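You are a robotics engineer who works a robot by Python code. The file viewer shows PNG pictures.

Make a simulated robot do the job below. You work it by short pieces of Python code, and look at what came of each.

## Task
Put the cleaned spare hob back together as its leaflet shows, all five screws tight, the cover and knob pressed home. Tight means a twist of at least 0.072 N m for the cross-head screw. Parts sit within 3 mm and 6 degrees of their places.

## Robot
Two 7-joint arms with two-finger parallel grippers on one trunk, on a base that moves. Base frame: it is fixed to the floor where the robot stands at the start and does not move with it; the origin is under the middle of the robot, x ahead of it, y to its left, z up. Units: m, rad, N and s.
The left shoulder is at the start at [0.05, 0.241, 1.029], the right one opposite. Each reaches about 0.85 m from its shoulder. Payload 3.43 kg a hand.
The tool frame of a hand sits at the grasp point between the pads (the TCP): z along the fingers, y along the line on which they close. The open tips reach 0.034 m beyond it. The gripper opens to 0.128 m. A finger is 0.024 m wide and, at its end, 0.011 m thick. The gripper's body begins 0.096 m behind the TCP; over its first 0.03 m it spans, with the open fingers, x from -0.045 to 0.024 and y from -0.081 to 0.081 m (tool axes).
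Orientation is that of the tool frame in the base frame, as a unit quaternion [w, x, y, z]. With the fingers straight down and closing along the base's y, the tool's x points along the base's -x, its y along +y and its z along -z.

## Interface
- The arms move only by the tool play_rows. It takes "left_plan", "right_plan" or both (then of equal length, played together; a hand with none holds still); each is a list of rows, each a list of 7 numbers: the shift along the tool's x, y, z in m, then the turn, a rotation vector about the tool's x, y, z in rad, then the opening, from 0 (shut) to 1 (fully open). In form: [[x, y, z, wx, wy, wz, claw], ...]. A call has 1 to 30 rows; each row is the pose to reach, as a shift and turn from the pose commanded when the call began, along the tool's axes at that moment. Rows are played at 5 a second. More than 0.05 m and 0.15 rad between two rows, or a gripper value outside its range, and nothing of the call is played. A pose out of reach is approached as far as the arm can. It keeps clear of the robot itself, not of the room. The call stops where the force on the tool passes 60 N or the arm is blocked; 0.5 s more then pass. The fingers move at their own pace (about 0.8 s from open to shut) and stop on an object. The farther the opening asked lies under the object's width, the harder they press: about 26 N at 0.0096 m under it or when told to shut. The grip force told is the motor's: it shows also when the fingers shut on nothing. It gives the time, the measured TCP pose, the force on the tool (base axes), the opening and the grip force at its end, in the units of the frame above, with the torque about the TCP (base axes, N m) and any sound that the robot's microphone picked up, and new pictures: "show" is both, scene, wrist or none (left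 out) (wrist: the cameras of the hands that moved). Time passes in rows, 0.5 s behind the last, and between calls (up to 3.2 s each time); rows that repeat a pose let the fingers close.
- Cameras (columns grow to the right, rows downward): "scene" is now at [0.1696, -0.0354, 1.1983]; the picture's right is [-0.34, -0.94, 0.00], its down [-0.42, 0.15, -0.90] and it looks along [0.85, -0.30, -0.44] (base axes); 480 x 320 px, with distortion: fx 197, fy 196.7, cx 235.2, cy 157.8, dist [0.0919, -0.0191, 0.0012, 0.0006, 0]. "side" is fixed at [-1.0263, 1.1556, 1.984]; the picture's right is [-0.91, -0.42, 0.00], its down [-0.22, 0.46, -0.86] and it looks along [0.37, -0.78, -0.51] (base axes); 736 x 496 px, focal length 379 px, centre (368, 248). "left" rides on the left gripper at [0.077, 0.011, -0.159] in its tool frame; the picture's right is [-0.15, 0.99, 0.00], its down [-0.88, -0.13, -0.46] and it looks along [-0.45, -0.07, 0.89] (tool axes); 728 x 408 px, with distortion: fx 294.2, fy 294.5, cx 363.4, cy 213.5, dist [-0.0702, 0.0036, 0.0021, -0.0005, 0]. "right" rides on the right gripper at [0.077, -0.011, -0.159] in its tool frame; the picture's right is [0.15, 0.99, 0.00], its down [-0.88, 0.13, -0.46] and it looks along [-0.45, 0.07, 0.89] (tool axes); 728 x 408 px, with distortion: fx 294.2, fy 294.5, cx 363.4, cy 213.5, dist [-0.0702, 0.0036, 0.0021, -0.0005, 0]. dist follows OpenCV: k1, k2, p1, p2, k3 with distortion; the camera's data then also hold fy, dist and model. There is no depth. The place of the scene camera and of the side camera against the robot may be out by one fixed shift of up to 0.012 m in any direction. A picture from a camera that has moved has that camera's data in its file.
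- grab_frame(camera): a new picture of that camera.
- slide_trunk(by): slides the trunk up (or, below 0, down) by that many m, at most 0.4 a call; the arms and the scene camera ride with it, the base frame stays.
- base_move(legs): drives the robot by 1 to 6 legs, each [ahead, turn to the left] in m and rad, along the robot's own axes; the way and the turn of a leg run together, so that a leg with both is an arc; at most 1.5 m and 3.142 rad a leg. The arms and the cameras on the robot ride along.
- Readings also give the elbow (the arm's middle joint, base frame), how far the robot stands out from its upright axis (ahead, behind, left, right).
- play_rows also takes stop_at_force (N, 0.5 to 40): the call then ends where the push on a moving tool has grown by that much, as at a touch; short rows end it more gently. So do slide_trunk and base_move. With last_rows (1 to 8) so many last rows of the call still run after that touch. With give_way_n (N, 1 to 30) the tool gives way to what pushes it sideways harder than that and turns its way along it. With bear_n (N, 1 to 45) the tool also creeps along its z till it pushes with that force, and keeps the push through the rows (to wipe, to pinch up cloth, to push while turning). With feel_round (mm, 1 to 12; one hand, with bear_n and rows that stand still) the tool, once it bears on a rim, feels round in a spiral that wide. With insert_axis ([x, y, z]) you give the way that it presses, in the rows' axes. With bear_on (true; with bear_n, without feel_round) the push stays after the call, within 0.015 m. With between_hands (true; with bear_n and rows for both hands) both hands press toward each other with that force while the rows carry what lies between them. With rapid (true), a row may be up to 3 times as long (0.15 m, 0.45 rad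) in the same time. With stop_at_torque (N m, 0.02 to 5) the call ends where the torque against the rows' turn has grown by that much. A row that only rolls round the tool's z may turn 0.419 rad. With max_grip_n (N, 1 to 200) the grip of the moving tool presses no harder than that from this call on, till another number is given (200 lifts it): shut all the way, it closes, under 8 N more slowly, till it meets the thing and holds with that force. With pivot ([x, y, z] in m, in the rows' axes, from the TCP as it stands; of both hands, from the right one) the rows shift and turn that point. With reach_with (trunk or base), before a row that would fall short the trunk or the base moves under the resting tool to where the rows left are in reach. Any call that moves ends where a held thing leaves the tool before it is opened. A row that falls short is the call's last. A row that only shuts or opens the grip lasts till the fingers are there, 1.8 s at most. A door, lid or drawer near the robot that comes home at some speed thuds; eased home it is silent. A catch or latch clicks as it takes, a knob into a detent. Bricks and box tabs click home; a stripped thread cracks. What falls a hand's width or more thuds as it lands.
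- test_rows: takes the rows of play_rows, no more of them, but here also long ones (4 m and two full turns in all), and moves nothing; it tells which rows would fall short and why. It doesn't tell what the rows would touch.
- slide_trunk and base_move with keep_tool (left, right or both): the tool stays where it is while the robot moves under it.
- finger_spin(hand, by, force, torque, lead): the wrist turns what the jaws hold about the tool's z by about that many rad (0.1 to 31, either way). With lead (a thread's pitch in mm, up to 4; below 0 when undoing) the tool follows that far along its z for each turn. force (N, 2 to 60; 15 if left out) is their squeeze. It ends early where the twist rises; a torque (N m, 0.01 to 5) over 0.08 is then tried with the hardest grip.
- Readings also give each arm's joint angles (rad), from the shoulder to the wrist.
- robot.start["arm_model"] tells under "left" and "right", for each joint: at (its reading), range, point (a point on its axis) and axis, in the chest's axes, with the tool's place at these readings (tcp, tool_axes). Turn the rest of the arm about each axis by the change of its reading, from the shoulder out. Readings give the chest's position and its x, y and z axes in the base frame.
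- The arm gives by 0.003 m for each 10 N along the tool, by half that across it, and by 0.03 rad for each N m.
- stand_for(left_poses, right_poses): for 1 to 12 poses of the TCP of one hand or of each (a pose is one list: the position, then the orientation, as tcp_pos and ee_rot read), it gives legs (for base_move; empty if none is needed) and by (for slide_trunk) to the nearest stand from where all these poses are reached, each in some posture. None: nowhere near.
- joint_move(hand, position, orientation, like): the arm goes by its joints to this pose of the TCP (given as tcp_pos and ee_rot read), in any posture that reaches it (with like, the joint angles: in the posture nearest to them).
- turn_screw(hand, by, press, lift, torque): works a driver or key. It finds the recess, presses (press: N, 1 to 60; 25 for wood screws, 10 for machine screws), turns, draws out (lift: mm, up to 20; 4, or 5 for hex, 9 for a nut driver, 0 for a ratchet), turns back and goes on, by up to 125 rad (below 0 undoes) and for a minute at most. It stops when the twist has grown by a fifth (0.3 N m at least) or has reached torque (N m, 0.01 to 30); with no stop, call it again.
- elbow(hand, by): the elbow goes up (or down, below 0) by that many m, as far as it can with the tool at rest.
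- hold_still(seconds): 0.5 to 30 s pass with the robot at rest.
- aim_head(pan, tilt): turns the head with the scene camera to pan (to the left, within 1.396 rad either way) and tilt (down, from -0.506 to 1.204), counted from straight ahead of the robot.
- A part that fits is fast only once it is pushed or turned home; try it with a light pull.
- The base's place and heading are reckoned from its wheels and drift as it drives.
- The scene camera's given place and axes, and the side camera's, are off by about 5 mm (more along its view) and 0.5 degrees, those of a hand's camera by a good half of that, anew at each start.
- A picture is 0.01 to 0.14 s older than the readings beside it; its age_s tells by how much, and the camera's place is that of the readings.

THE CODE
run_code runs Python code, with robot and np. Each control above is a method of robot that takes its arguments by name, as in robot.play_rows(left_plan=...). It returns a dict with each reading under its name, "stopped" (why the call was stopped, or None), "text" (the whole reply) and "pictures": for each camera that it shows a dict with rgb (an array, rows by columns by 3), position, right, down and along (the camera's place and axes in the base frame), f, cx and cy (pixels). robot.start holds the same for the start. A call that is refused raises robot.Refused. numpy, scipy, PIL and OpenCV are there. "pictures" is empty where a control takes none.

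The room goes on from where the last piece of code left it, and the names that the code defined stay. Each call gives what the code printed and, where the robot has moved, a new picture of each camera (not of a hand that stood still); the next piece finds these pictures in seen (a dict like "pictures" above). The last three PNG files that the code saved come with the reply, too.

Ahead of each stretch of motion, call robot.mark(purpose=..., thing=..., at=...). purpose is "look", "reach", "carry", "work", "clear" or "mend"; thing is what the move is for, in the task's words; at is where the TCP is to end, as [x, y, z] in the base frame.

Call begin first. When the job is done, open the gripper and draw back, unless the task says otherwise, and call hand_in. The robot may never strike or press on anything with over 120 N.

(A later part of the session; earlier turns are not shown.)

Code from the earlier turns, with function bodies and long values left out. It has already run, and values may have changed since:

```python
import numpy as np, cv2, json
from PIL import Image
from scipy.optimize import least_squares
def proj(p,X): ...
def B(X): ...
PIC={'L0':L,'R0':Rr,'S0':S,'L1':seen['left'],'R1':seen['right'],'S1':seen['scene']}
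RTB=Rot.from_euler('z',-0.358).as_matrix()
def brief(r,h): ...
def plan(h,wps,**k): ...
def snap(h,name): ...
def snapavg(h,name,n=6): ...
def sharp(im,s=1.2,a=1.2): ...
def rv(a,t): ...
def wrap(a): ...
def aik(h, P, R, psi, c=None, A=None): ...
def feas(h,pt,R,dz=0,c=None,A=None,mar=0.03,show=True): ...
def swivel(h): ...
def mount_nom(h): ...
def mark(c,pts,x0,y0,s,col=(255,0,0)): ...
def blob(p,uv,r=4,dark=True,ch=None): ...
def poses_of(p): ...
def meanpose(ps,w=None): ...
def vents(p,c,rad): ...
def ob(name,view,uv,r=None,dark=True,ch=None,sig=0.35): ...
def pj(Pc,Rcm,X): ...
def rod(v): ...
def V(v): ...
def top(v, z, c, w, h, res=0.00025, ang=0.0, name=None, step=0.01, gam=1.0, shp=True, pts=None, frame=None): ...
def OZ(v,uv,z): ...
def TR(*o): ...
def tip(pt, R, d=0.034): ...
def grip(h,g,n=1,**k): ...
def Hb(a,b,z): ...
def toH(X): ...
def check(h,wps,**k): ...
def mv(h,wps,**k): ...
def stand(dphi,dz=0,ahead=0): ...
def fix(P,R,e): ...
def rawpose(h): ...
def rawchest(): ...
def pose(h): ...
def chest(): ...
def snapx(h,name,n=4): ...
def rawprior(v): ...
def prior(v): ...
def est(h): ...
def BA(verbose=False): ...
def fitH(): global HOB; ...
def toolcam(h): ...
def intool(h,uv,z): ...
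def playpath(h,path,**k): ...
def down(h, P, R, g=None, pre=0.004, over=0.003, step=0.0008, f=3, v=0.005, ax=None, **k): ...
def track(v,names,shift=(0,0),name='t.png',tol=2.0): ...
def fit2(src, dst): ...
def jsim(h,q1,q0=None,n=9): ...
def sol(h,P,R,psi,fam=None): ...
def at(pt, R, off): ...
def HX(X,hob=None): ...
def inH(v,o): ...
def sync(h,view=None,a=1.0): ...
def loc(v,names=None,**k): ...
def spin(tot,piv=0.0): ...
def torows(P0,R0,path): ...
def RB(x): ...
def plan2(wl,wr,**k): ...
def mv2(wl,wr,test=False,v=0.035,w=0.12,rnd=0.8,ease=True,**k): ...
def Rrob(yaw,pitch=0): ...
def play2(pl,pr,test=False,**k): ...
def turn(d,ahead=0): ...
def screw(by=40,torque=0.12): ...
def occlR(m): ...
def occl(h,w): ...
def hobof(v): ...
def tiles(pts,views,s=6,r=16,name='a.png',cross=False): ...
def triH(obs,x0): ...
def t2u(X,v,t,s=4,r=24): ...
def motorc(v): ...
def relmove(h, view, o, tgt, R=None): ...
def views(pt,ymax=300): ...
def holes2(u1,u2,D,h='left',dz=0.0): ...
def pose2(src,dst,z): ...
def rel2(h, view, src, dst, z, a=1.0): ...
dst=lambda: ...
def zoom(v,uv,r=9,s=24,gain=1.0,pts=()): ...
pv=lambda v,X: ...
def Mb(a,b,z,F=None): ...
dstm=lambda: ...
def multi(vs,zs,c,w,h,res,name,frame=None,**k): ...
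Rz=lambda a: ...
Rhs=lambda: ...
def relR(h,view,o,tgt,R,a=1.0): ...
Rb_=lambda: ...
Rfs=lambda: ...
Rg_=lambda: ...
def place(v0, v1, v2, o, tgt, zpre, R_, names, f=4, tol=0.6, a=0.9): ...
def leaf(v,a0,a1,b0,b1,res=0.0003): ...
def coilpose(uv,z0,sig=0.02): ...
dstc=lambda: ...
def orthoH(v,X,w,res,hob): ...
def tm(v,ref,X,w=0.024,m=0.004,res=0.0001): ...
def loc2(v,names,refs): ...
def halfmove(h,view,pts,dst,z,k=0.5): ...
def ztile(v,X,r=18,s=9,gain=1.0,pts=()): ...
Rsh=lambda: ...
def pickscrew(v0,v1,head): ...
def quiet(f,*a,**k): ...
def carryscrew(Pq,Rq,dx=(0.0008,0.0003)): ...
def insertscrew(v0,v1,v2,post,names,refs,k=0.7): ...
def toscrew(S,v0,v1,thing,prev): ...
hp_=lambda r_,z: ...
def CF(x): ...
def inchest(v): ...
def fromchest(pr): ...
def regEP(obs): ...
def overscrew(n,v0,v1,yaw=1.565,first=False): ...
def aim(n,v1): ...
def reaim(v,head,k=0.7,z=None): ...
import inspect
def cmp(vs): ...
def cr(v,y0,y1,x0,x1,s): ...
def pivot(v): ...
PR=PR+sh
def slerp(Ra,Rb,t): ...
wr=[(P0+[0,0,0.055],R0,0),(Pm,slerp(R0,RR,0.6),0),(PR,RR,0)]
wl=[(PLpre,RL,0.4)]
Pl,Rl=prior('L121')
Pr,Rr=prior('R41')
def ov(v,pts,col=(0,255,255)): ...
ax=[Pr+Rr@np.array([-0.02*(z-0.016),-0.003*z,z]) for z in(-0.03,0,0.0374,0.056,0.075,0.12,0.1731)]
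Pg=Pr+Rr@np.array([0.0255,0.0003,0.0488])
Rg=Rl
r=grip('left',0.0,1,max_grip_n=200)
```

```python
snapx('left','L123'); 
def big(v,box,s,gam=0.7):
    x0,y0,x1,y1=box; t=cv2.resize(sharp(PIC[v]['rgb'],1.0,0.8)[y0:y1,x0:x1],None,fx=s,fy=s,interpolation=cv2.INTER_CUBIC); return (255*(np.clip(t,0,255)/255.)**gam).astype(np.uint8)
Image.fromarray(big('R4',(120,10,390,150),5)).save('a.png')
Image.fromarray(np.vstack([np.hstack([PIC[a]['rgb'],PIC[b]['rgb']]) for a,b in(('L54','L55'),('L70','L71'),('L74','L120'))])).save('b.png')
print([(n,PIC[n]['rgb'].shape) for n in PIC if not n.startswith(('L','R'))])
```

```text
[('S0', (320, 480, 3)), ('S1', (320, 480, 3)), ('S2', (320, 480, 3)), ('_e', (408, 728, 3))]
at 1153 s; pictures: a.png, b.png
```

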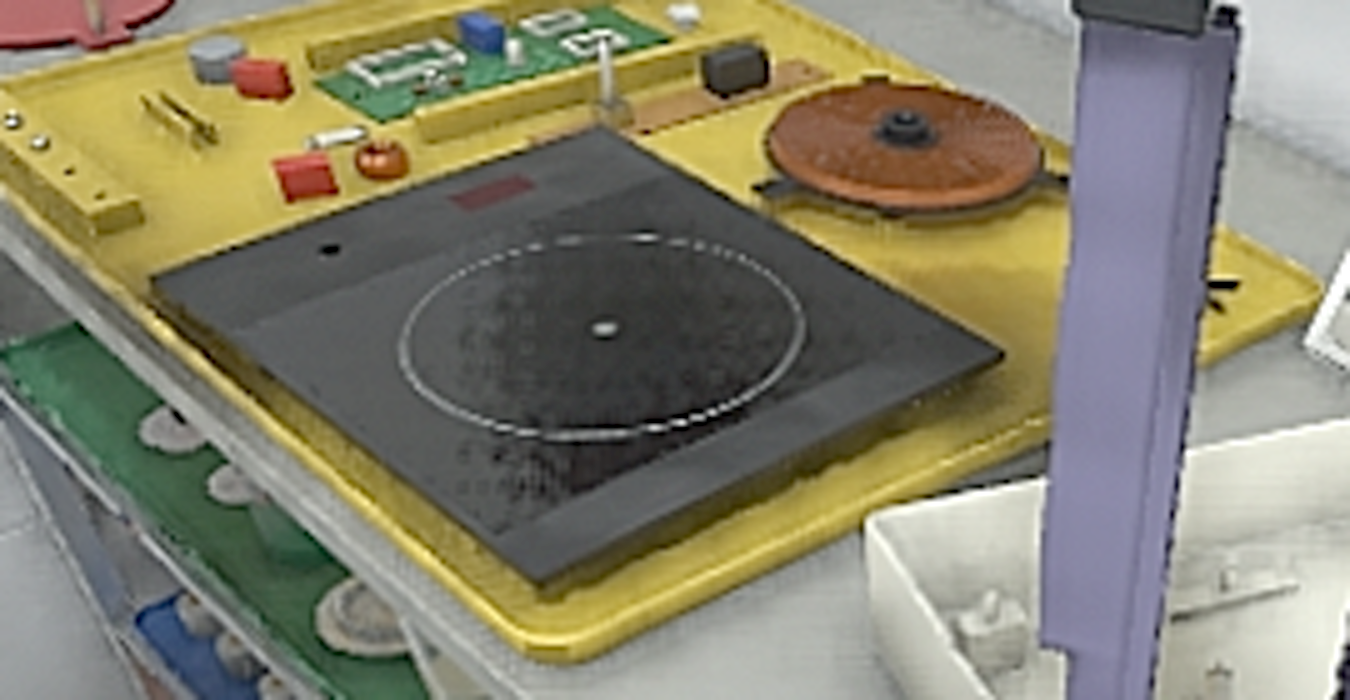

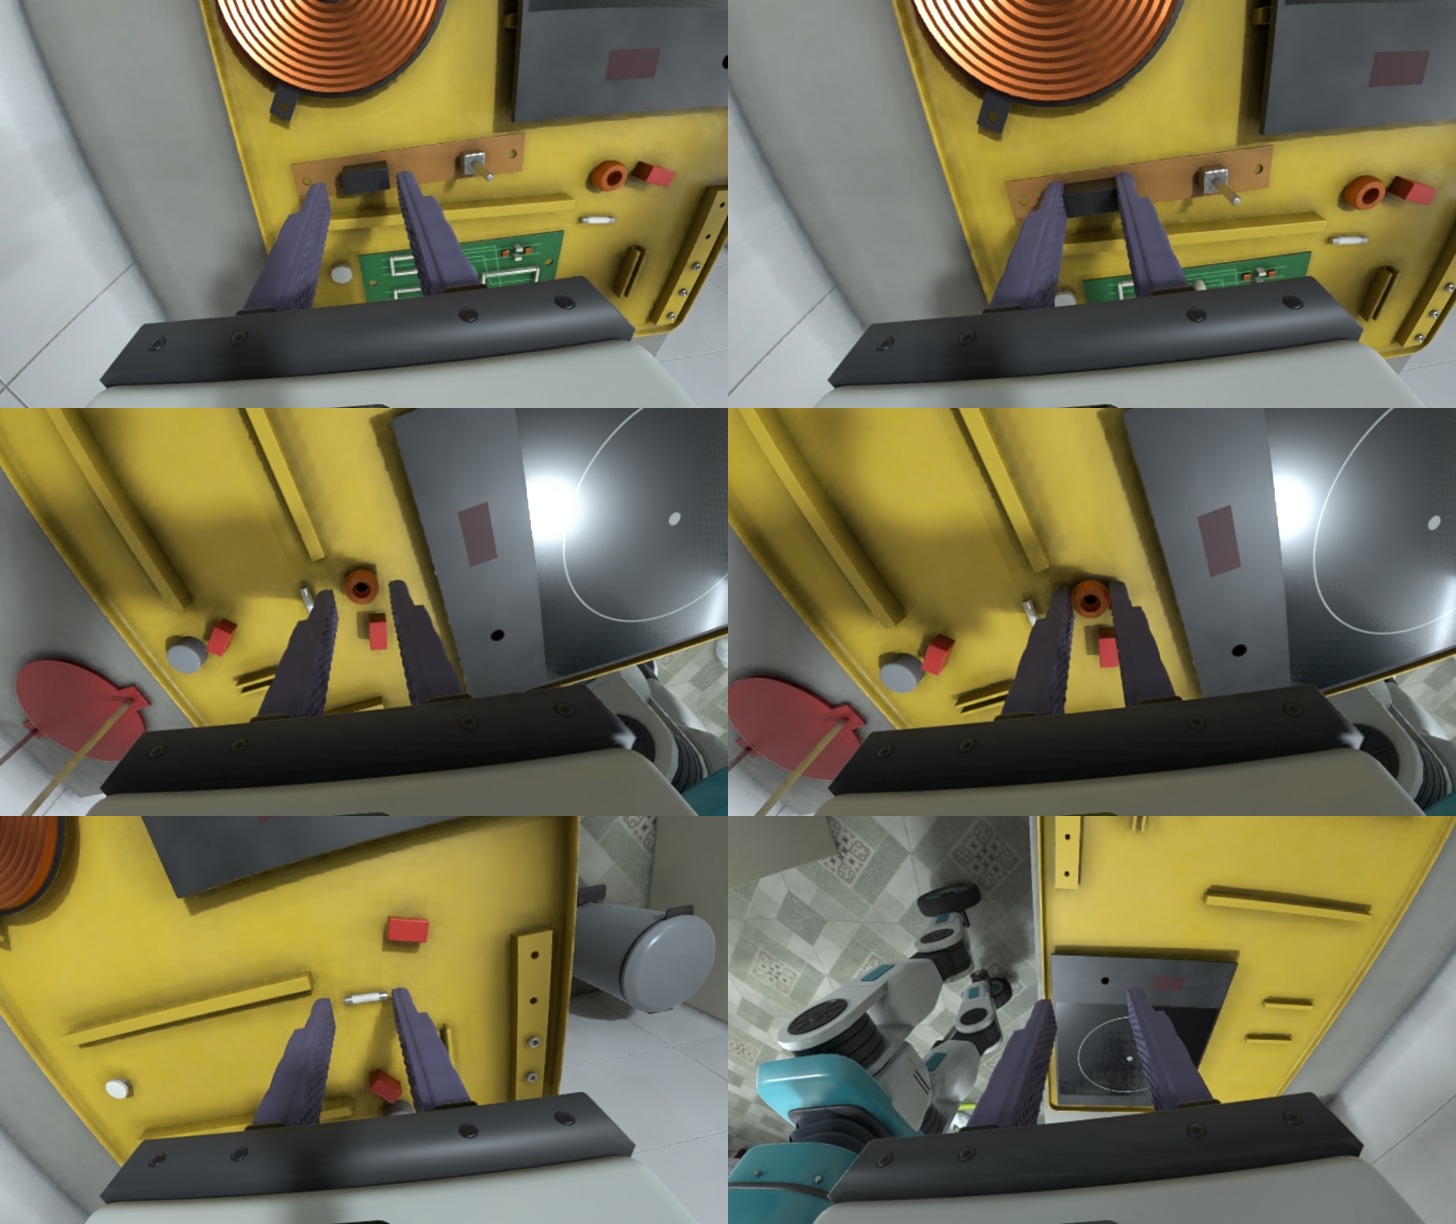

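```python
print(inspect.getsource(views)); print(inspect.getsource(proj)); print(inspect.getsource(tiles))
cov={'farMid':(0.797,0.213,0.818),'nearMid':(0.557,0.205,0.818),'frontMid':(0.671,0.358,0.818),'backMid':(0.682,0.06,0.818)}
nrm={'farMid':(1,0),'nearMid':(-1,0),'frontMid':(0,1),'backMid':(0,-1)}
for k,X in cov.items():
    out=[]
    for v in PIC:
        if v[0] not in 'LR': continue
        p=V(v); Xb=B(X); d=Xb-p['position']
        if d@p['along']<0.05: continue
        u=proj(p,Xb)[0]
        if not(5<u[0]<723 and 5<u[1]<290): continue
        dt=-RTB.T@d; dist=np.linalg.norm(dt); s=(dt[:2]@np.array(nrm[k]))/dist
        if s>0.05: out.append((round(294*s/dist/1000,2),v,u.round().astype(int).tolist(),round(s,2)))
    print(k,sorted(out,reverse=True)[:10])
```

```text
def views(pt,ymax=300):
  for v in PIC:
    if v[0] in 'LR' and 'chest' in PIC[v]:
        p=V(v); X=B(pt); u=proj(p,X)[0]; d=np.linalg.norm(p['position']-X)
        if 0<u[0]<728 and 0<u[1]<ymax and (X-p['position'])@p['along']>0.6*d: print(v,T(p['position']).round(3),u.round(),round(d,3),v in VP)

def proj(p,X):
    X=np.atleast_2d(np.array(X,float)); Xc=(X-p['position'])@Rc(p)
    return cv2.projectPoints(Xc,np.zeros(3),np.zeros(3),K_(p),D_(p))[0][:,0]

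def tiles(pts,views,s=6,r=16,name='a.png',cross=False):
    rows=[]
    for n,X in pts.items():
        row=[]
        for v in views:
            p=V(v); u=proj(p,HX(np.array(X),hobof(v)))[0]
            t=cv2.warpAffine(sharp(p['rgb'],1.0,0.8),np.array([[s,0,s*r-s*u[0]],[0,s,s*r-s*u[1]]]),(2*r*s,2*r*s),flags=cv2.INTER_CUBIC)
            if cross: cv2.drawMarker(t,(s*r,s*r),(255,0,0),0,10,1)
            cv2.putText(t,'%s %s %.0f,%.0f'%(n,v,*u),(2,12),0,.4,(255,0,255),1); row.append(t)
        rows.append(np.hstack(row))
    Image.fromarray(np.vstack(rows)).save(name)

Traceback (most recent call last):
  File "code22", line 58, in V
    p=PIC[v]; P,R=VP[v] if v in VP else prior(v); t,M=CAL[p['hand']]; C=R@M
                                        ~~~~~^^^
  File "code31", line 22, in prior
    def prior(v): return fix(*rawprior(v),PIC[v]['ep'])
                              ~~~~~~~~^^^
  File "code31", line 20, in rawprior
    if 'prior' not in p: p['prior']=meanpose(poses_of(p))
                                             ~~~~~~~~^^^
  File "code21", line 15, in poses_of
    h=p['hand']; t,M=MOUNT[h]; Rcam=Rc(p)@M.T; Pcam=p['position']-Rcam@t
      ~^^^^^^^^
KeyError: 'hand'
at 1153 s; pictures: none, as the robot has not moved
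```

```python
best={}
for k,X in cov.items():
    out=[]
    for v in PIC:
        if v[0] not in 'LR' or 'chest' not in PIC[v]: continue
        p=V(v); Xb=B(X); d=Xb-p['position']
        if d@p['along']<0.55*np.linalg.norm(d): continue
        u=proj(p,Xb)[0]
        if not(5<u[0]<723 and 5<u[1]<290): continue
        dt=-RTB.T@d; dist=np.linalg.norm(dt); s=(dt[:2]@np.array(nrm[k]))/dist
        if s>0.05: out.append((round(294*s/dist/1000,2),v,u.round().astype(int).tolist(),round(s,2)))
    best[k]=sorted(out,reverse=True)[:10]; print(k,[(float(a),b,c,float(d)) for a,b,c,d in best[k]])
```

```text
farMid [(0.66, 'L87', [430, 285], 0.66), (0.12, 'R28', [138, 228], 0.21), (0.12, 'R10', [149, 276], 0.24), (0.11, 'R27', [130, 231], 0.21), (0.08, 'L15', [444, 276], 0.08), (0.05, 'R39', [19, 179], 0.11), (0.05, 'R38', [13, 183], 0.1)]
nearMid [(0.12, 'R2', [200, 87], 0.32), (0.11, 'R5', [182, 91], 0.26), (0.11, 'R4', [182, 91], 0.26), (0.11, 'R3', [183, 91], 0.26)]
frontMid [(0.31, 'L120', [416, 141], 0.41), (0.26, 'L34', [147, 22], 0.2), (0.24, 'L33', [168, 18], 0.2), (0.23, 'L35', [163, 25], 0.19), (0.2, 'L75', [362, 21], 0.12), (0.2, 'L71', [452, 200], 0.14), (0.18, 'L79', [433, 142], 0.12), (0.17, 'L74', [364, 23], 0.11), (0.17, 'L70', [443, 187], 0.13), (0.15, 'L78', [425, 133], 0.11)]
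backMid [(0.69, 'L59', [156, 243], 0.72), (0.67, 'L58', [161, 237], 0.71), (0.66, 'L57', [162, 236], 0.7), (0.64, 'L56', [168, 233], 0.7), (0.64, 'L110', [152, 284], 0.76), (0.61, 'L109', [158, 276], 0.75), (0.6, 'L108', [160, 272], 0.74), (0.52, 'L20', [567, 287], 0.74), (0.51, 'L3', [508, 280], 0.72), (0.4, 'R13', [342, 282], 0.65)]
at 1153 s; pictures: none, as the robot has not moved
```

```python
Image.fromarray(np.vstack([np.hstack([big(a,(0,0,728,408),1),big(b,(0,0,728,408),1)]) for a,b in(('L87','L59'),('L110','L34'),('L3','L20'))])).save('a.png')
Image.fromarray(np.hstack([big('L87',(290,220,560,310),5)])).save('b.png')
Image.fromarray(np.hstack([big('L59',(40,120,260,340),4)])).save('c.png')
```

```text
at 1153 s; pictures: a.png, b.png, c.png
```

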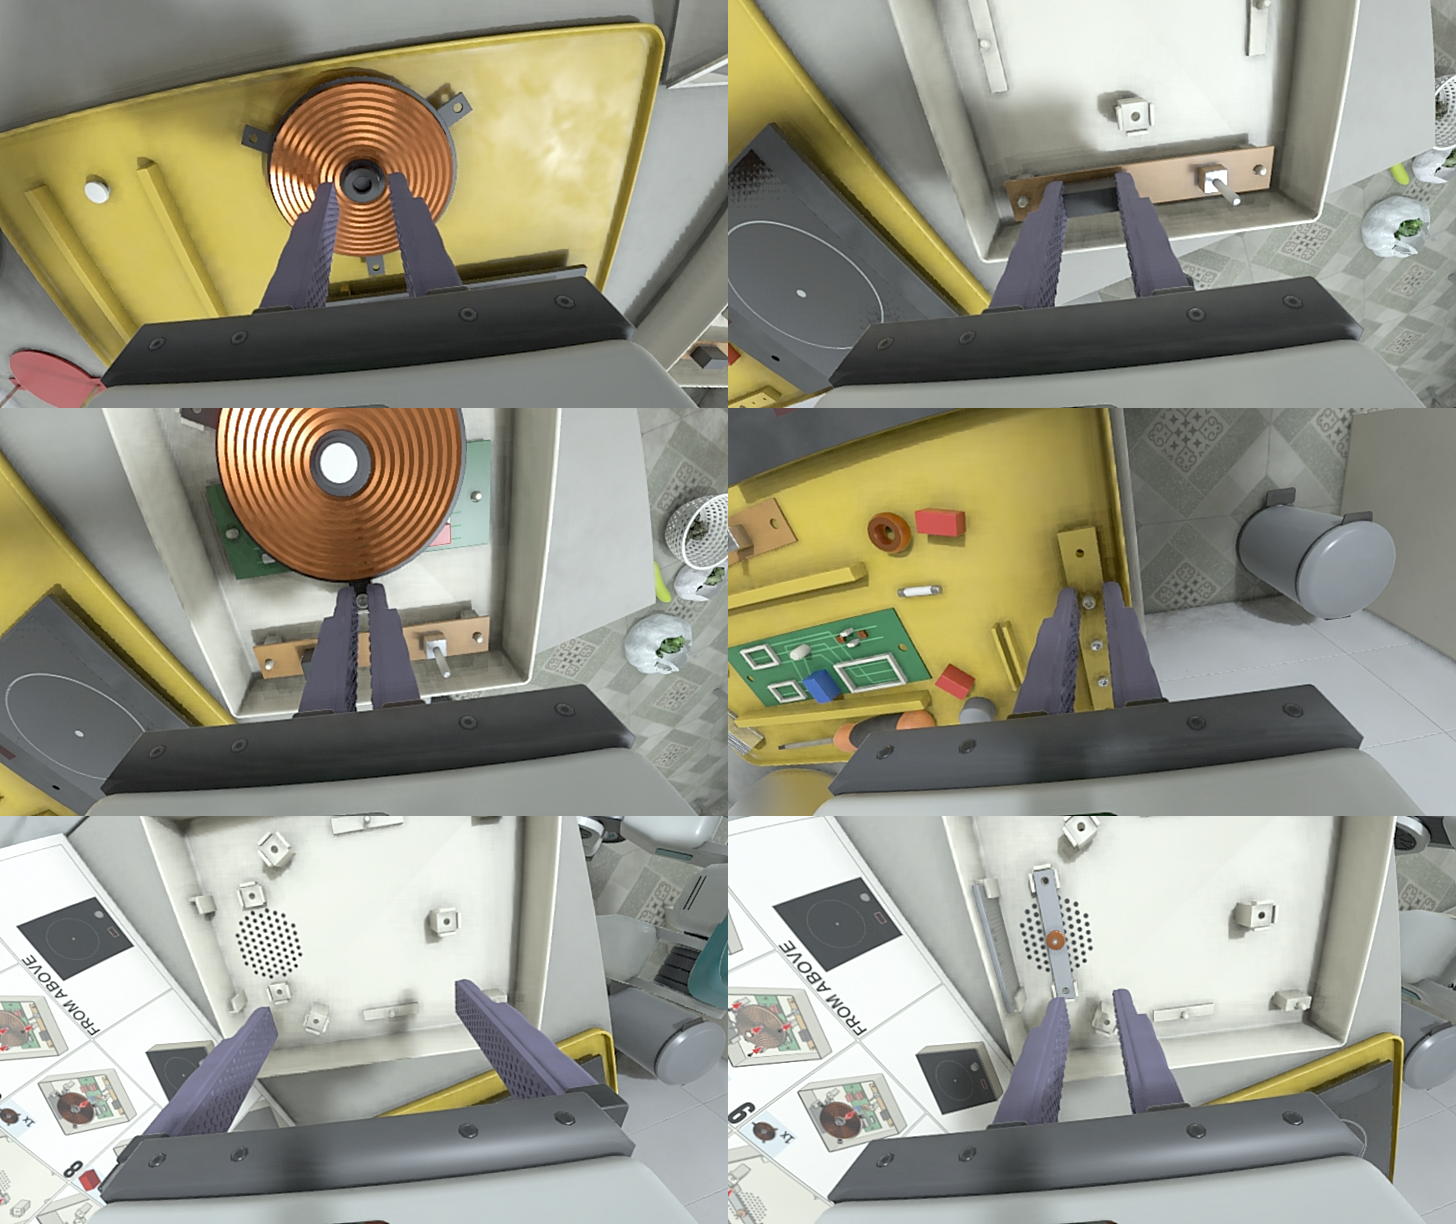

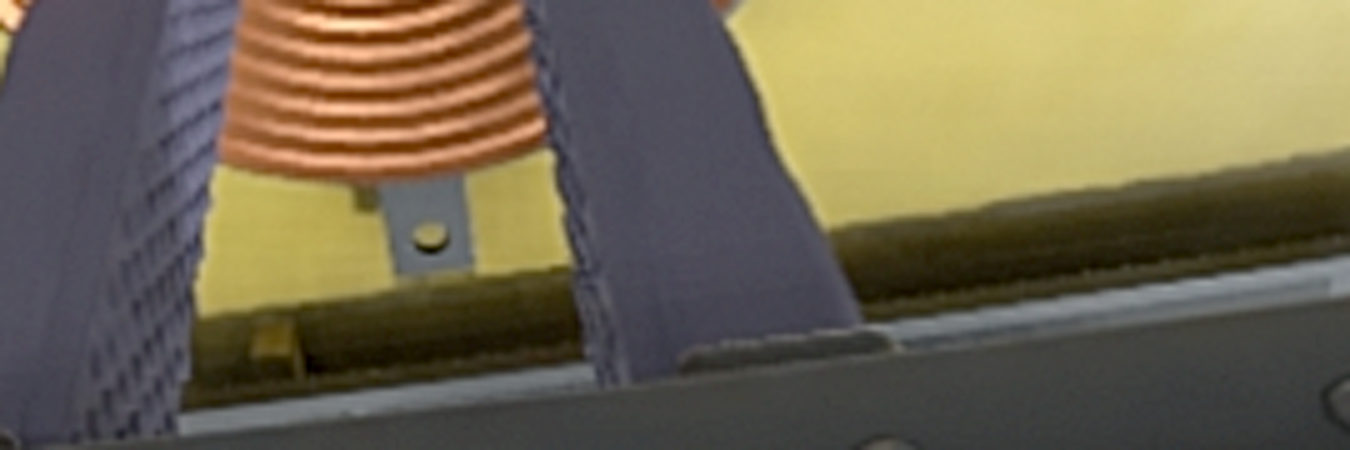

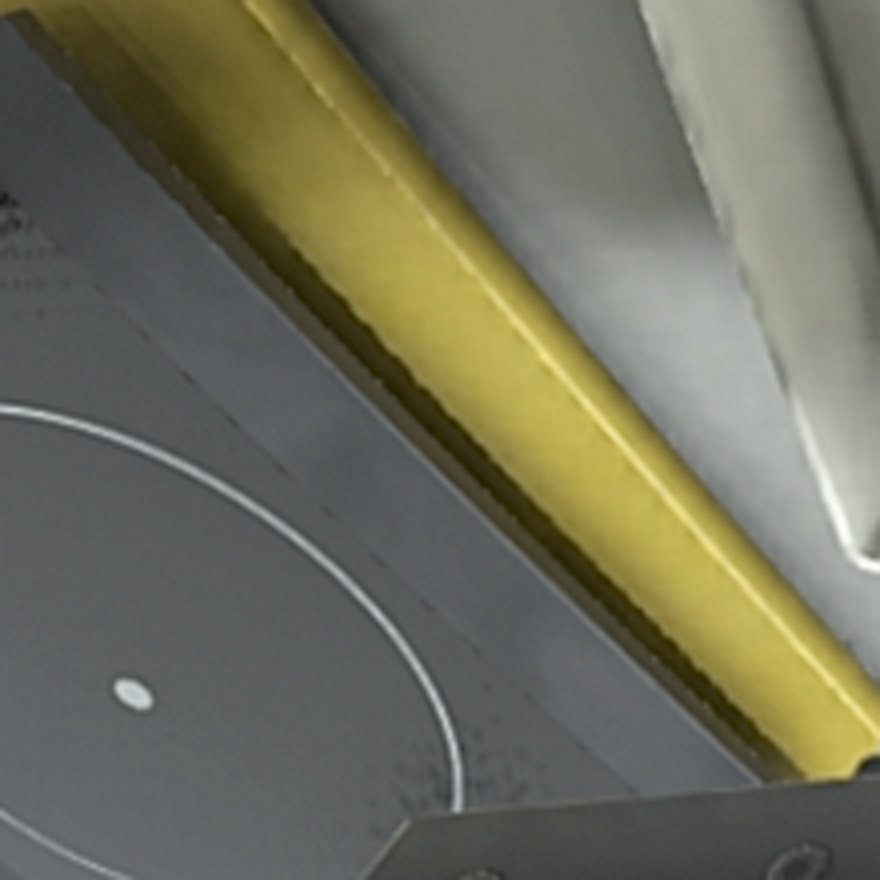

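```python
a=big('R32',(20,55,150,150),6,1.0); b=big('R36',(20,0,150,95),6,1.0)
Image.fromarray(np.hstack([a,b])).save('a.png')
Image.fromarray(np.hstack([big('L54',(470,0,560,140),6),big('L55',(490,0,580,140),6)])).save('b.png')
Image.fromarray(np.vstack([big('L87',(300,230,620,310),4,0.5),big('L86',(300,210,620,290),4,0.5),big('L88',(300,210,620,290),4,0.5)])).save('c.png')
```

```text
at 1153 s; pictures: a.png, b.png, c.png
```

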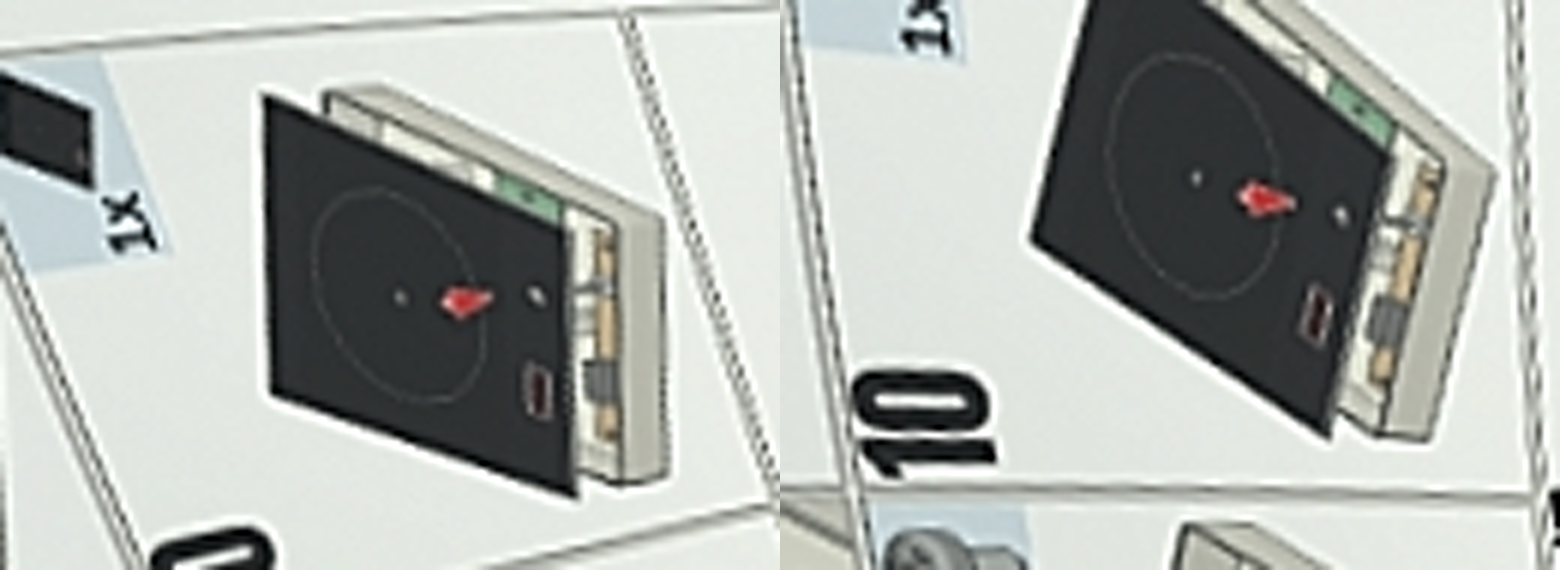

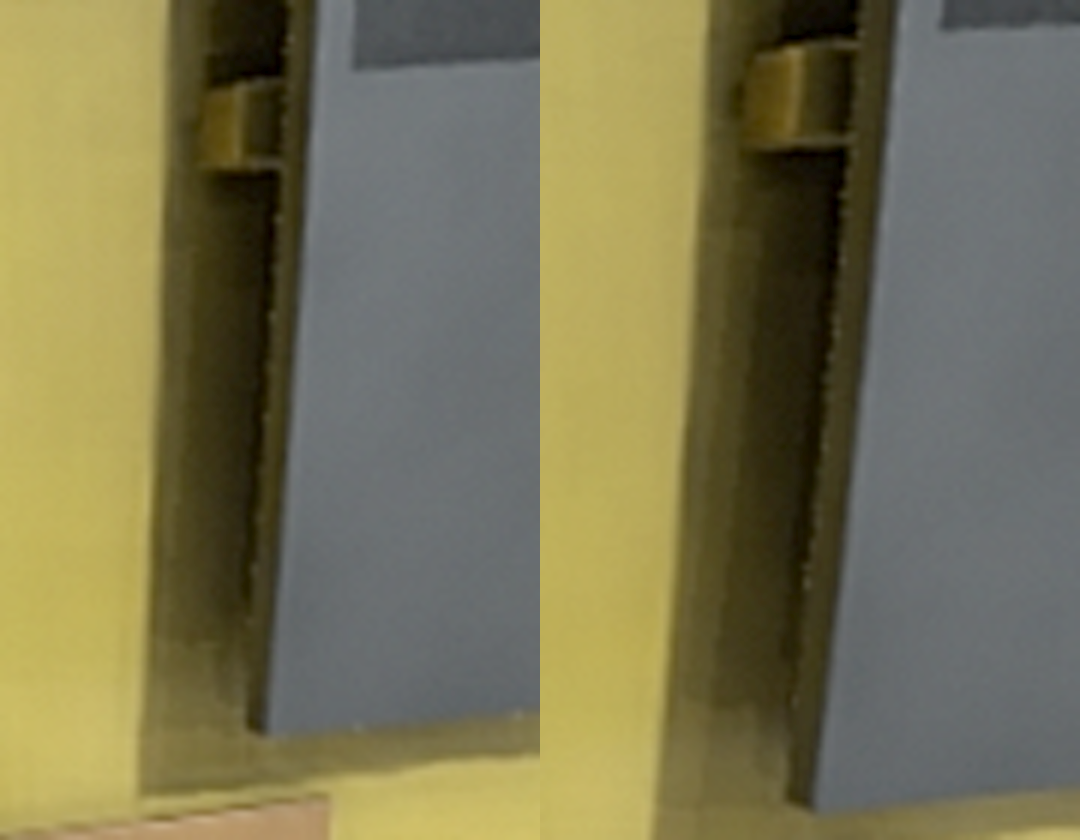

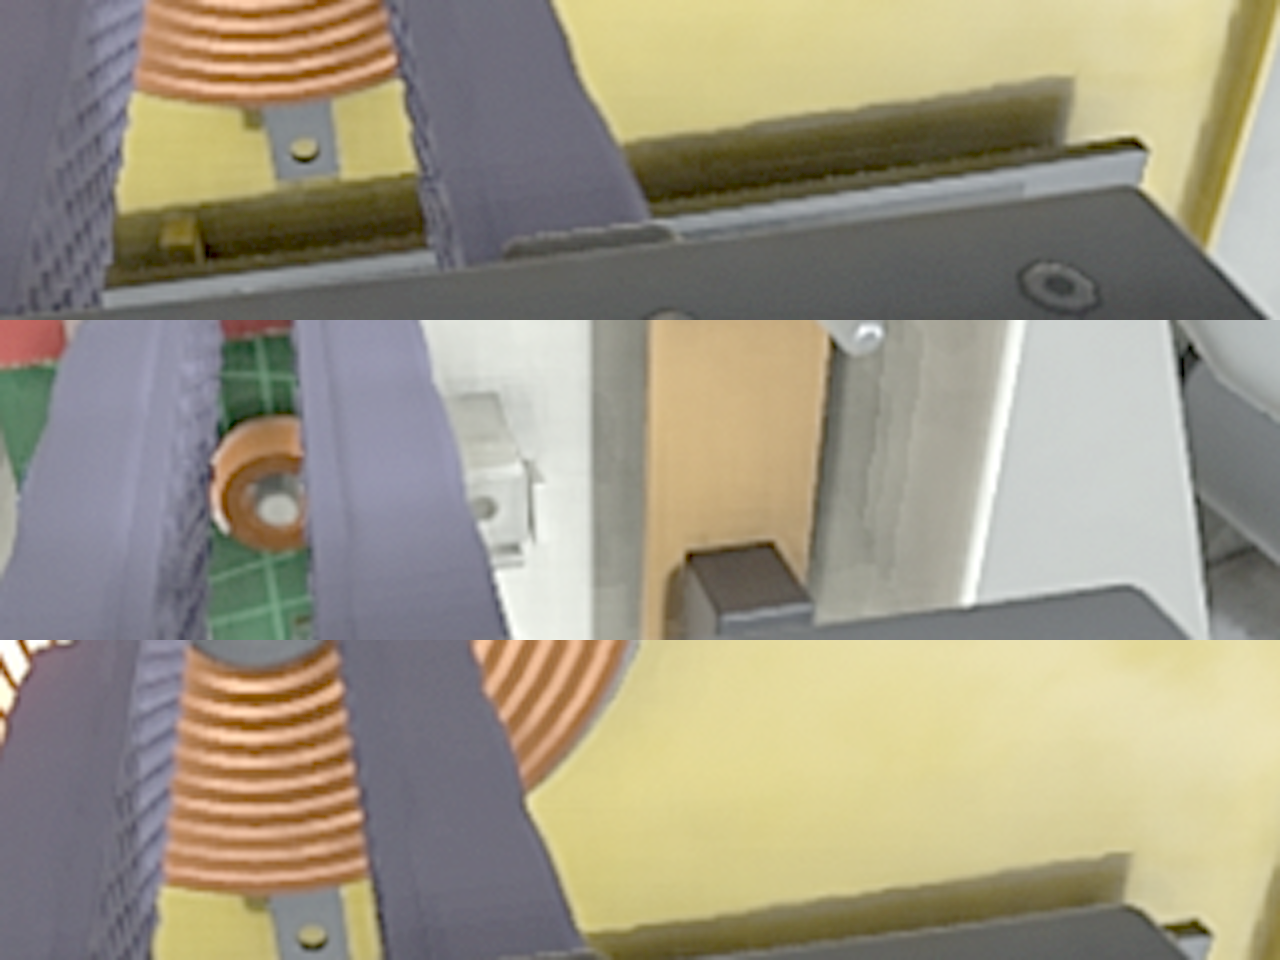

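```python
CV={'FL':np.array([0.7914,0.363,0.821]),'BL':np.array([0.8024,0.0637,0.821]),'FR':np.array([0.5516,0.354,0.821]),'BR':np.array([0.5626,0.055,0.821]),'dot':np.array([0.6785,0.185,0.821]),'hole':np.array([0.6235,0.319,0.821])}
def vis(X,ymax=300):
    out=[]
    for v in PIC:
        if v[0] not in 'LR' or 'chest' not in PIC[v]: continue
        p=V(v); Xb=B(X); d=Xb-p['position']; n=np.linalg.norm(d)
        if d@p['along']<0.55*n: continue
        u=proj(p,Xb)[0]
        lim=(322-(u[0]-145)*0.1 if p['hand']=='left' else 258+(u[0]-160)*0.1)-6
        if 6<u[0]<722 and 6<u[1]<lim and not(255<u[0]<490 and u[1]>165): out.append((v,round(n,2),PIC[v]['ep']))
    return out
for k,X in CV.items(): print(k,[(a,float(b),c) for a,b,c in vis(X)])
```

```text
FL [('L6', 0.29, 0), ('L10', 0.26, 1), ('L21', 0.31, 1), ('L22', 0.3, 1), ('L23', 0.3, 1), ('L24', 0.31, 1), ('L33', 0.31, 1), ('L35', 0.31, 1), ('L40', 0.32, 1), ('L41', 0.3, 1), ('L42', 0.3, 1), ('L43', 0.34, 1), ('R2', 1.01, 1), ('R3', 0.93, 1), ('R4', 0.93, 1), ('R5', 0.93, 1), ('L54', 0.24, 3), ('L55', 0.21, 3), ('L70', 0.2, 3), ('L74', 0.23, 3), ('L75', 0.21, 3), ('L120', 0.42, 4), ('L121', 0.44, 4), ('R41', 0.46, 4), ('L122', 0.38, 4), ('R42', 0.46, 4), ('L123', 0.38, 4)]
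BL [('L1', 0.46, 0), ('R1', 0.78, 0), ('L4', 0.29, 0), ('L5', 0.29, 0), ('L15', 0.22, 1), ('L16', 0.18, 1), ('L17', 0.18, 1), ('R2', 0.8, 1), ('R3', 0.71, 1), ('R4', 0.71, 1), ('R5', 0.71, 1), ('R10', 0.46, 2), ('L47', 0.45, 3), ('L48', 0.24, 3), ('L49', 0.22, 3), ('L56', 0.33, 3), ('L57', 0.32, 3), ('L58', 0.32, 3), ('L59', 0.31, 3), ('L62', 0.36, 3), ('L63', 0.36, 3), ('L64', 0.35, 3), ('L67', 0.32, 3), ('L68', 0.31, 3), ('L69', 0.31, 3), ('L72', 0.35, 3), ('L73', 0.34, 3), ('L76', 0.31, 3), ('L77', 0.3, 3), ('L87', 0.34, 3), ('L89', 0.38, 3), ('L90', 0.38, 3), ('L91', 0.38, 3), ('L92', 0.37, 3), ('L96', 0.38, 3), ('L97', 0.38, 3), ('L98', 0.37, 3), ('L99', 0.38, 3), ('L100', 0.38, 3), ('L108', 0.36, 3), ('L109', 0.36, 3), ('L110', 0.35, 3), ('L113', 0.3, 3), ('L114', 0.29, 3), ('L115', 0.28, 3), ('R14', 0.48, 4), ('R16', 0.4, 4), ('R17', 0.4, 4), ('R18', 0.4, 4), ('R27', 0.44, 4), ('R28', 0.44, 4), ('R38', 0.51, 4), ('R39', 0.51, 4), ('R40', 0.5, 4)]
FR [('L5', 0.44, 0), ('L6', 0.34, 0), ('L10', 0.3, 1), ('L21', 0.2, 1), ('L22', 0.19, 1), ('L23', 0.19, 1), ('L24', 0.21, 1), ('L25', 0.36, 1), ('R2', 0.91, 1), ('R3', 0.84, 1), ('R4', 0.84, 1), ('R5', 0.84, 1), ('L83', 0.3, 3), ('L84', 0.28, 3), ('L120', 0.37, 4), ('L121', 0.39, 4)]
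BR [('R1', 0.64, 0), ('L3', 0.44, 0), ('L4', 0.36, 0), ('L11', 0.54, 1), ('L20', 0.46, 1), ('R2', 0.67, 1), ('R3', 0.59, 1), ('R4', 0.59, 1), ('R5', 0.59, 1), ('L46', 0.52, 2), ('L113', 0.44, 3), ('L114', 0.43, 3), ('L115', 0.43, 3), ('L119', 0.44, 3), ('R15', 0.43, 4), ('R16', 0.5, 4), ('R17', 0.5, 4), ('R18', 0.5, 4), ('R19', 0.53, 4), ('R20', 0.53, 4), ('R21', 0.53, 4), ('R22', 0.53, 4), ('R23', 0.53, 4), ('R24', 0.53, 4), ('R25', 0.53, 4), ('R26', 0.53, 4)]
dot [('L4', 0.34, 0), ('L5', 0.31, 0), ('L15', 0.31, 1), ('L16', 0.28, 1), ('L17', 0.28, 1), ('R2', 0.82, 1), ('R3', 0.74, 1), ('R4', 0.74, 1), ('R5', 0.74, 1), ('L46', 0.42, 2), ('L48', 0.37, 3), ('L56', 0.42, 3), ('L57', 0.41, 3), ('L58', 0.41, 3), ('L59', 0.4, 3), ('L70', 0.3, 3), ('L71', 0.28, 3), ('L78', 0.28, 3), ('L108', 0.46, 3), ('L109', 0.46, 3), ('R16', 0.49, 4), ('R17', 0.49, 4), ('R18', 0.5, 4), ('L121', 0.45, 4), ('L122', 0.38, 4), ('L123', 0.38, 4)]
hole [('L4', 0.43, 0), ('L5', 0.39, 0), ('L25', 0.31, 1), ('R2', 0.9, 1), ('R3', 0.83, 1), ('R4', 0.83, 1), ('R5', 0.83, 1), ('L46', 0.37, 2), ('L70', 0.26, 3), ('L71', 0.24, 3), ('L78', 0.23, 3), ('L79', 0.22, 3), ('L121', 0.4, 4), ('L122', 0.32, 4), ('L123', 0.32, 4)]
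at 1153 s; pictures: none, as the robot has not moved
```

```python
SEL={'FL':['L10','L41','L55','L70','L74','L121','R41'],'BL':['L16','L49','L59','L87','L115','R16','R28'],'FR':['L6','L22','L83','L84','L120','L121','R4'],'BR':['L3','L20','L115','L119','R15','R16','R23'],'dot':['L17','L59','L71','L78','L109','R16','L122'],'hole':['L25','L46','L71','L79','L121','L122','R4']}
def tilesT(SEL,pts,s=8,r=12,name='a.png',gam=0.7):
    rows=[]
    for n,vs in SEL.items():
        row=[]
        for v in vs:
            p=V(v); u=proj(p,B(pts[n]))[0]
            t=cv2.warpAffine(sharp(p['rgb'],1.0,0.8),np.array([[s,0,s*r-s*u[0]],[0,s,s*r-s*u[1]]]),(2*r*s,2*r*s),flags=cv2.INTER_CUBIC); t=(255*(np.clip(t,0,255)/255.)**gam).astype(np.uint8)
            cv2.drawMarker(t,(s*r,s*r),(255,0,0),0,8,1); cv2.putText(t,'%s %s'%(n,v),(2,12),0,.45,(255,0,255),1); row.append(t)
        rows.append(np.hstack(row))
    Image.fromarray(np.vstack(rows)).save(name)
tilesT(SEL,CV)
```

```text
at 1153 s; pictures: a.png
```

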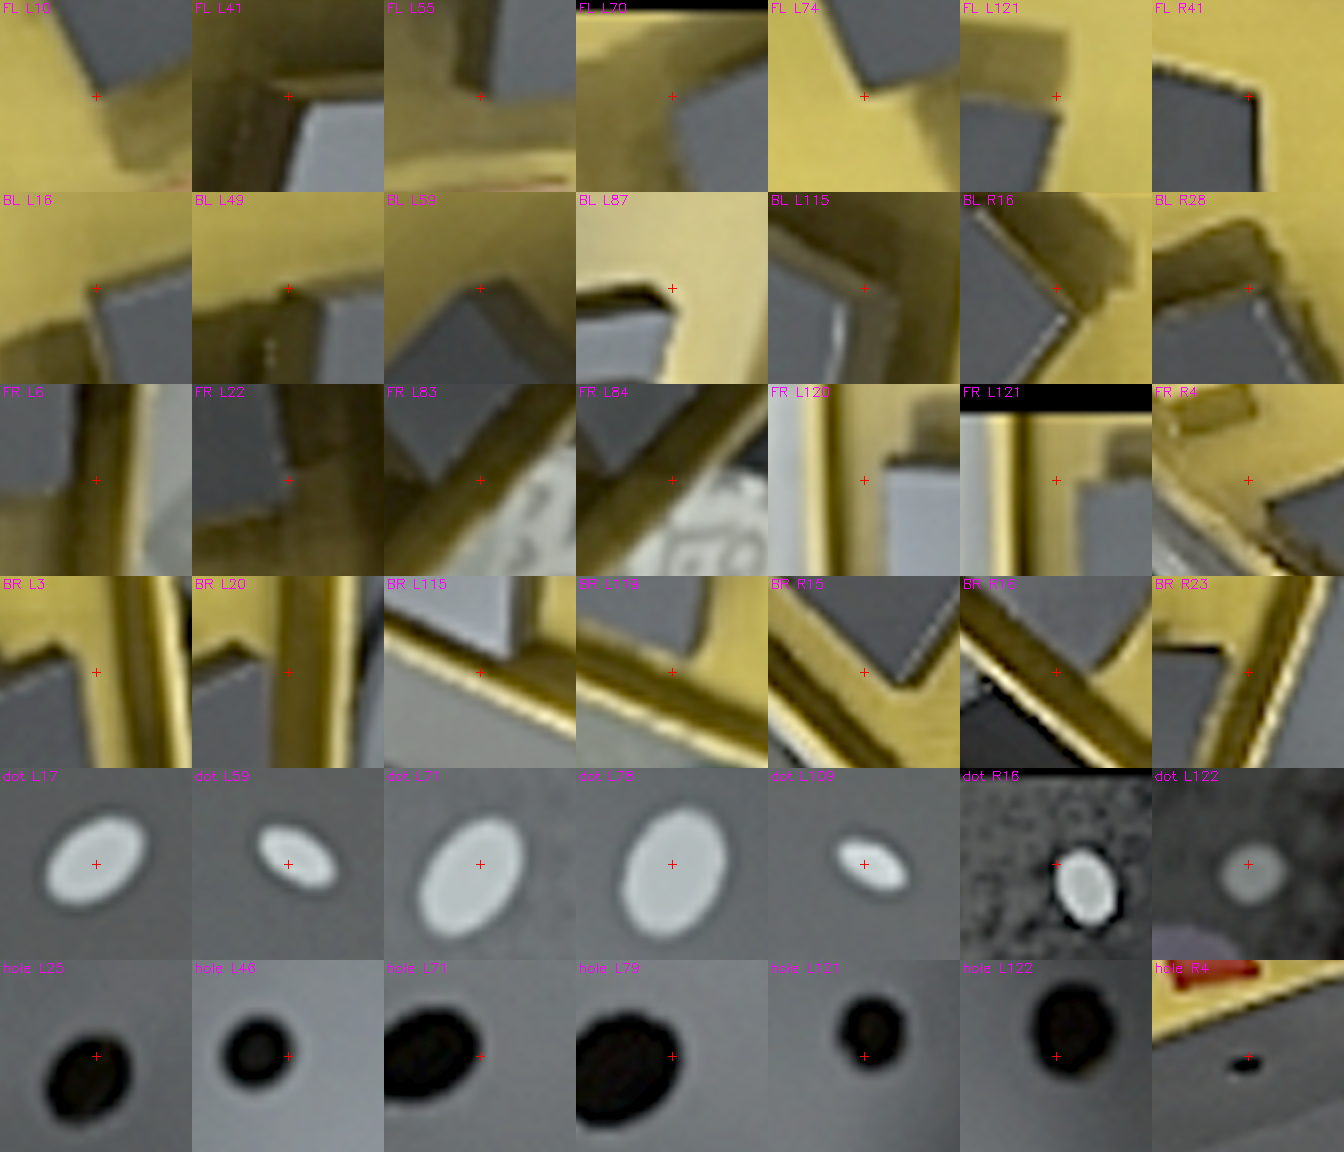

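```python
PK={'FL':[(108,92),(118,104),(106,100),(94,106),(102,92),(100,116),(106,96)],
'BL':[(98,108),(134,104),(84,98),(98,114),(74,106),(110,123),(106,101)],
'FR':[(70,112),(98,121),(48,100),(40,94),(118,82),(118,100),(114,121)],
'BR':[(78,86),(76,84),(126,81),(108,81),(128,110),(120,96),(73,78)],
'dot':[(95,93),(105,89),(88,109),(98,104),(104,96),(126,118),(101,105)],
'hole':[(88,120),(66,92),(41,95),(42,112),(104,74),(113,70),(93,106)]}
OBS={k:[(v,proj(V(v),B(CV[k]))[0]+(np.array(t)-96)/8) for v,t in zip(SEL[k],PK[k])] for k in SEL}
CV2={}
for k,o in OBS.items():
    f=lambda X:np.concatenate([proj(V(v),B(X))[0]-uv for v,uv in o])
    s=least_squares(f,CV[k],x_scale=1e-3,loss='soft_l1'); CV2[k]=s.x; print(k,s.x.round(4),f(s.x).reshape(-1,2).round(1).tolist())
for a,b in(('FL','BL'),('FR','BR'),('FL','FR'),('BL','BR'),('FL','BR'),('FR','BL')): print(a,b,np.linalg.norm(CV2[a]-CV2[b]).round(4))
# model: cover frame = hob frame (a back, b left), origin at the dot
def covpts(x):
    R=rv([0,0,1],x[3])@rv([0,1,0],x[4])@rv([1,0,0],x[5]); a0,a1,hw,ha,hb=x[6:11]
    m={'FL':(a0,hw),'BL':(a1,hw),'FR':(a0,-hw),'BR':(a1,-hw),'dot':(0,0),'hole':(ha,hb)}
    return {k:x[:3]+R@np.array([*p,0]) for k,p in m.items()},R
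def f(x):
    m,_=covpts(x); return np.concatenate([proj(V(v),B(m[k]))[0]-uv for k,o in OBS.items() for v,uv in o])
s=least_squares(f,np.array([0.6785,0.185,0.821,-1.534,0,0,-0.17,0.13,0.12,-0.136,-0.05]),x_scale=1e-3,loss='soft_l1'); print(s.x.round(4),np.abs(f(s.x)).mean()); COVX=s.x; print({k:v.round(4) for k,v in covpts(s.x)[0].items()})
```

```text
FL [0.7908 0.3629 0.822 ] [[-1.2, 0.4], [-1.7, 0.2], [0.5, -0.3], [0.8, -0.5], [-0.8, 0.2], [-0.6, -2.4], [-1.3, -0.4]]
BL [0.8018 0.0636 0.823 ] [[1.3, -1.2], [-1.6, -0.5], [-0.2, 1.0], [1.1, -0.4], [0.4, -0.2], [-2.9, -3.1], [-1.6, 0.4]]
FR [0.5521 0.355  0.817 ] [[-0.2, -0.2], [-0.9, -0.5], [-0.1, -0.5], [-0.2, 0.0], [-2.1, -0.3], [-2.0, -1.7], [-1.5, -1.6]]
BR [0.5643 0.0531 0.8188] [[-0.5, -0.4], [-0.4, -0.2], [-0.2, 0.2], [1.2, 0.7], [-0.6, -1.5], [-0.0, -0.3], [1.6, 0.4]]
dot [0.6779 0.1844 0.8202] [[0.3, -1.0], [0.3, 0.6], [0.6, -1.2], [-0.4, -0.2], [0.2, -0.3], [-3.1, -1.8], [-1.3, -1.0]]
hole [0.6235 0.3226 0.8188] [[-0.1, 0.4], [0.4, -0.3], [0.7, -0.1], [0.2, -1.3], [-0.8, -0.8], [-1.9, -1.1], [-0.1, -0.9]]
FL BL 0.2995
FR BR 0.3021
FL FR 0.2389
BL BR 0.2377
FL BR 0.3838
FR BL 0.3837
[ 0.6778  0.1843  0.82   -1.5342 -0.0033  0.024  -0.1747  0.1256  0.1195 -0.1401 -0.0494] 0.8772010736390679
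{'FL': array([0.7908, 0.3632, 0.8223]), 'BL': array([0.8018, 0.0631, 0.8233]), 'FR': array([0.552 , 0.3545, 0.8166]), 'BR': array([0.563 , 0.0544, 0.8176]), 'dot': array([0.6778, 0.1843, 0.82  ]), 'hole': array([0.6233, 0.3225, 0.8184])}
at 1153 s; pictures: none, as the robot has not moved
```

```python
def triT(o,x0):
    f=lambda X:np.concatenate([proj(V(v),B(X))[0]-np.array(uv) for v,uv in o])
    s=least_squares(f,np.array(x0,float),x_scale=1e-3,loss='soft_l1'); return s.x.round(4),f(s.x).reshape(-1,2).round(1).tolist()
print('rib top',triT([('L54',(509.3,21)),('L55',(532,15.6)),('L87',(344.8,291.4))],(0.79,0.28,0.81)))
print('rib foot',triT([('L54',(503,21.4)),('L55',(524.3,16.3)),('L87',(344.1,284.3))],(0.79,0.28,0.80)))
m,Rcv=covpts(COVX)
def drawlines(v,box,s,lines,gam=0.55):
    t=np.ascontiguousarray(big(v,box,s,gam))
    for (X0,X1,col) in lines:
        for k in np.linspace(0,1,31):
            u=(proj(V(v),B(X0+(X1-X0)*k))[0]-np.array(box[:2])+0.5)*s
            if np.all(np.abs(u)<1e4): cv2.circle(t,(int(u[0]),int(u[1])),1,col,-1)
    return t
L=[]
for a,b in(('FL','BL'),('FR','BR'),('FL','FR'),('BL','BR')):
    L+=[(m[a],m[b],(0,255,255)),(m[a]-[0,0,0.005],m[b]-[0,0,0.005],(255,0,0)),(np.r_[m[a][:2],0.802],np.r_[m[b][:2],0.802],(255,255,255))]
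Image.fromarray(np.hstack([drawlines('L59',(30,110,260,340),4,L),drawlines('L55',(490,0,600,150),6,L).repeat(1,0)[:900].copy() if False else np.pad(drawlines('L55',(490,0,600,150),6,L),((0,20),(0,0),(0,0)))])).save('a.png')
Image.fromarray(np.vstack([drawlines('L87',(300,230,620,310),4,L),drawlines('R4',(130,50,290,140),8,L)])).save('b.png')
Image.fromarray(np.vstack([drawlines('L34',(0,0,420,110),3,L),drawlines('L120',(300,110,580,170),4.5,L)])).save('c.png')
```

```text
rib top (array([0.7971, 0.2971, 0.8127]), [[0.0, -0.3], [0.3, -0.1], [-1.2, -0.8]])
rib foot (array([0.798 , 0.2966, 0.8049]), [[0.1, 0.0], [-0.3, 0.1], [0.3, 0.3]])
at 1153 s; pictures: a.png, b.png, c.png
```

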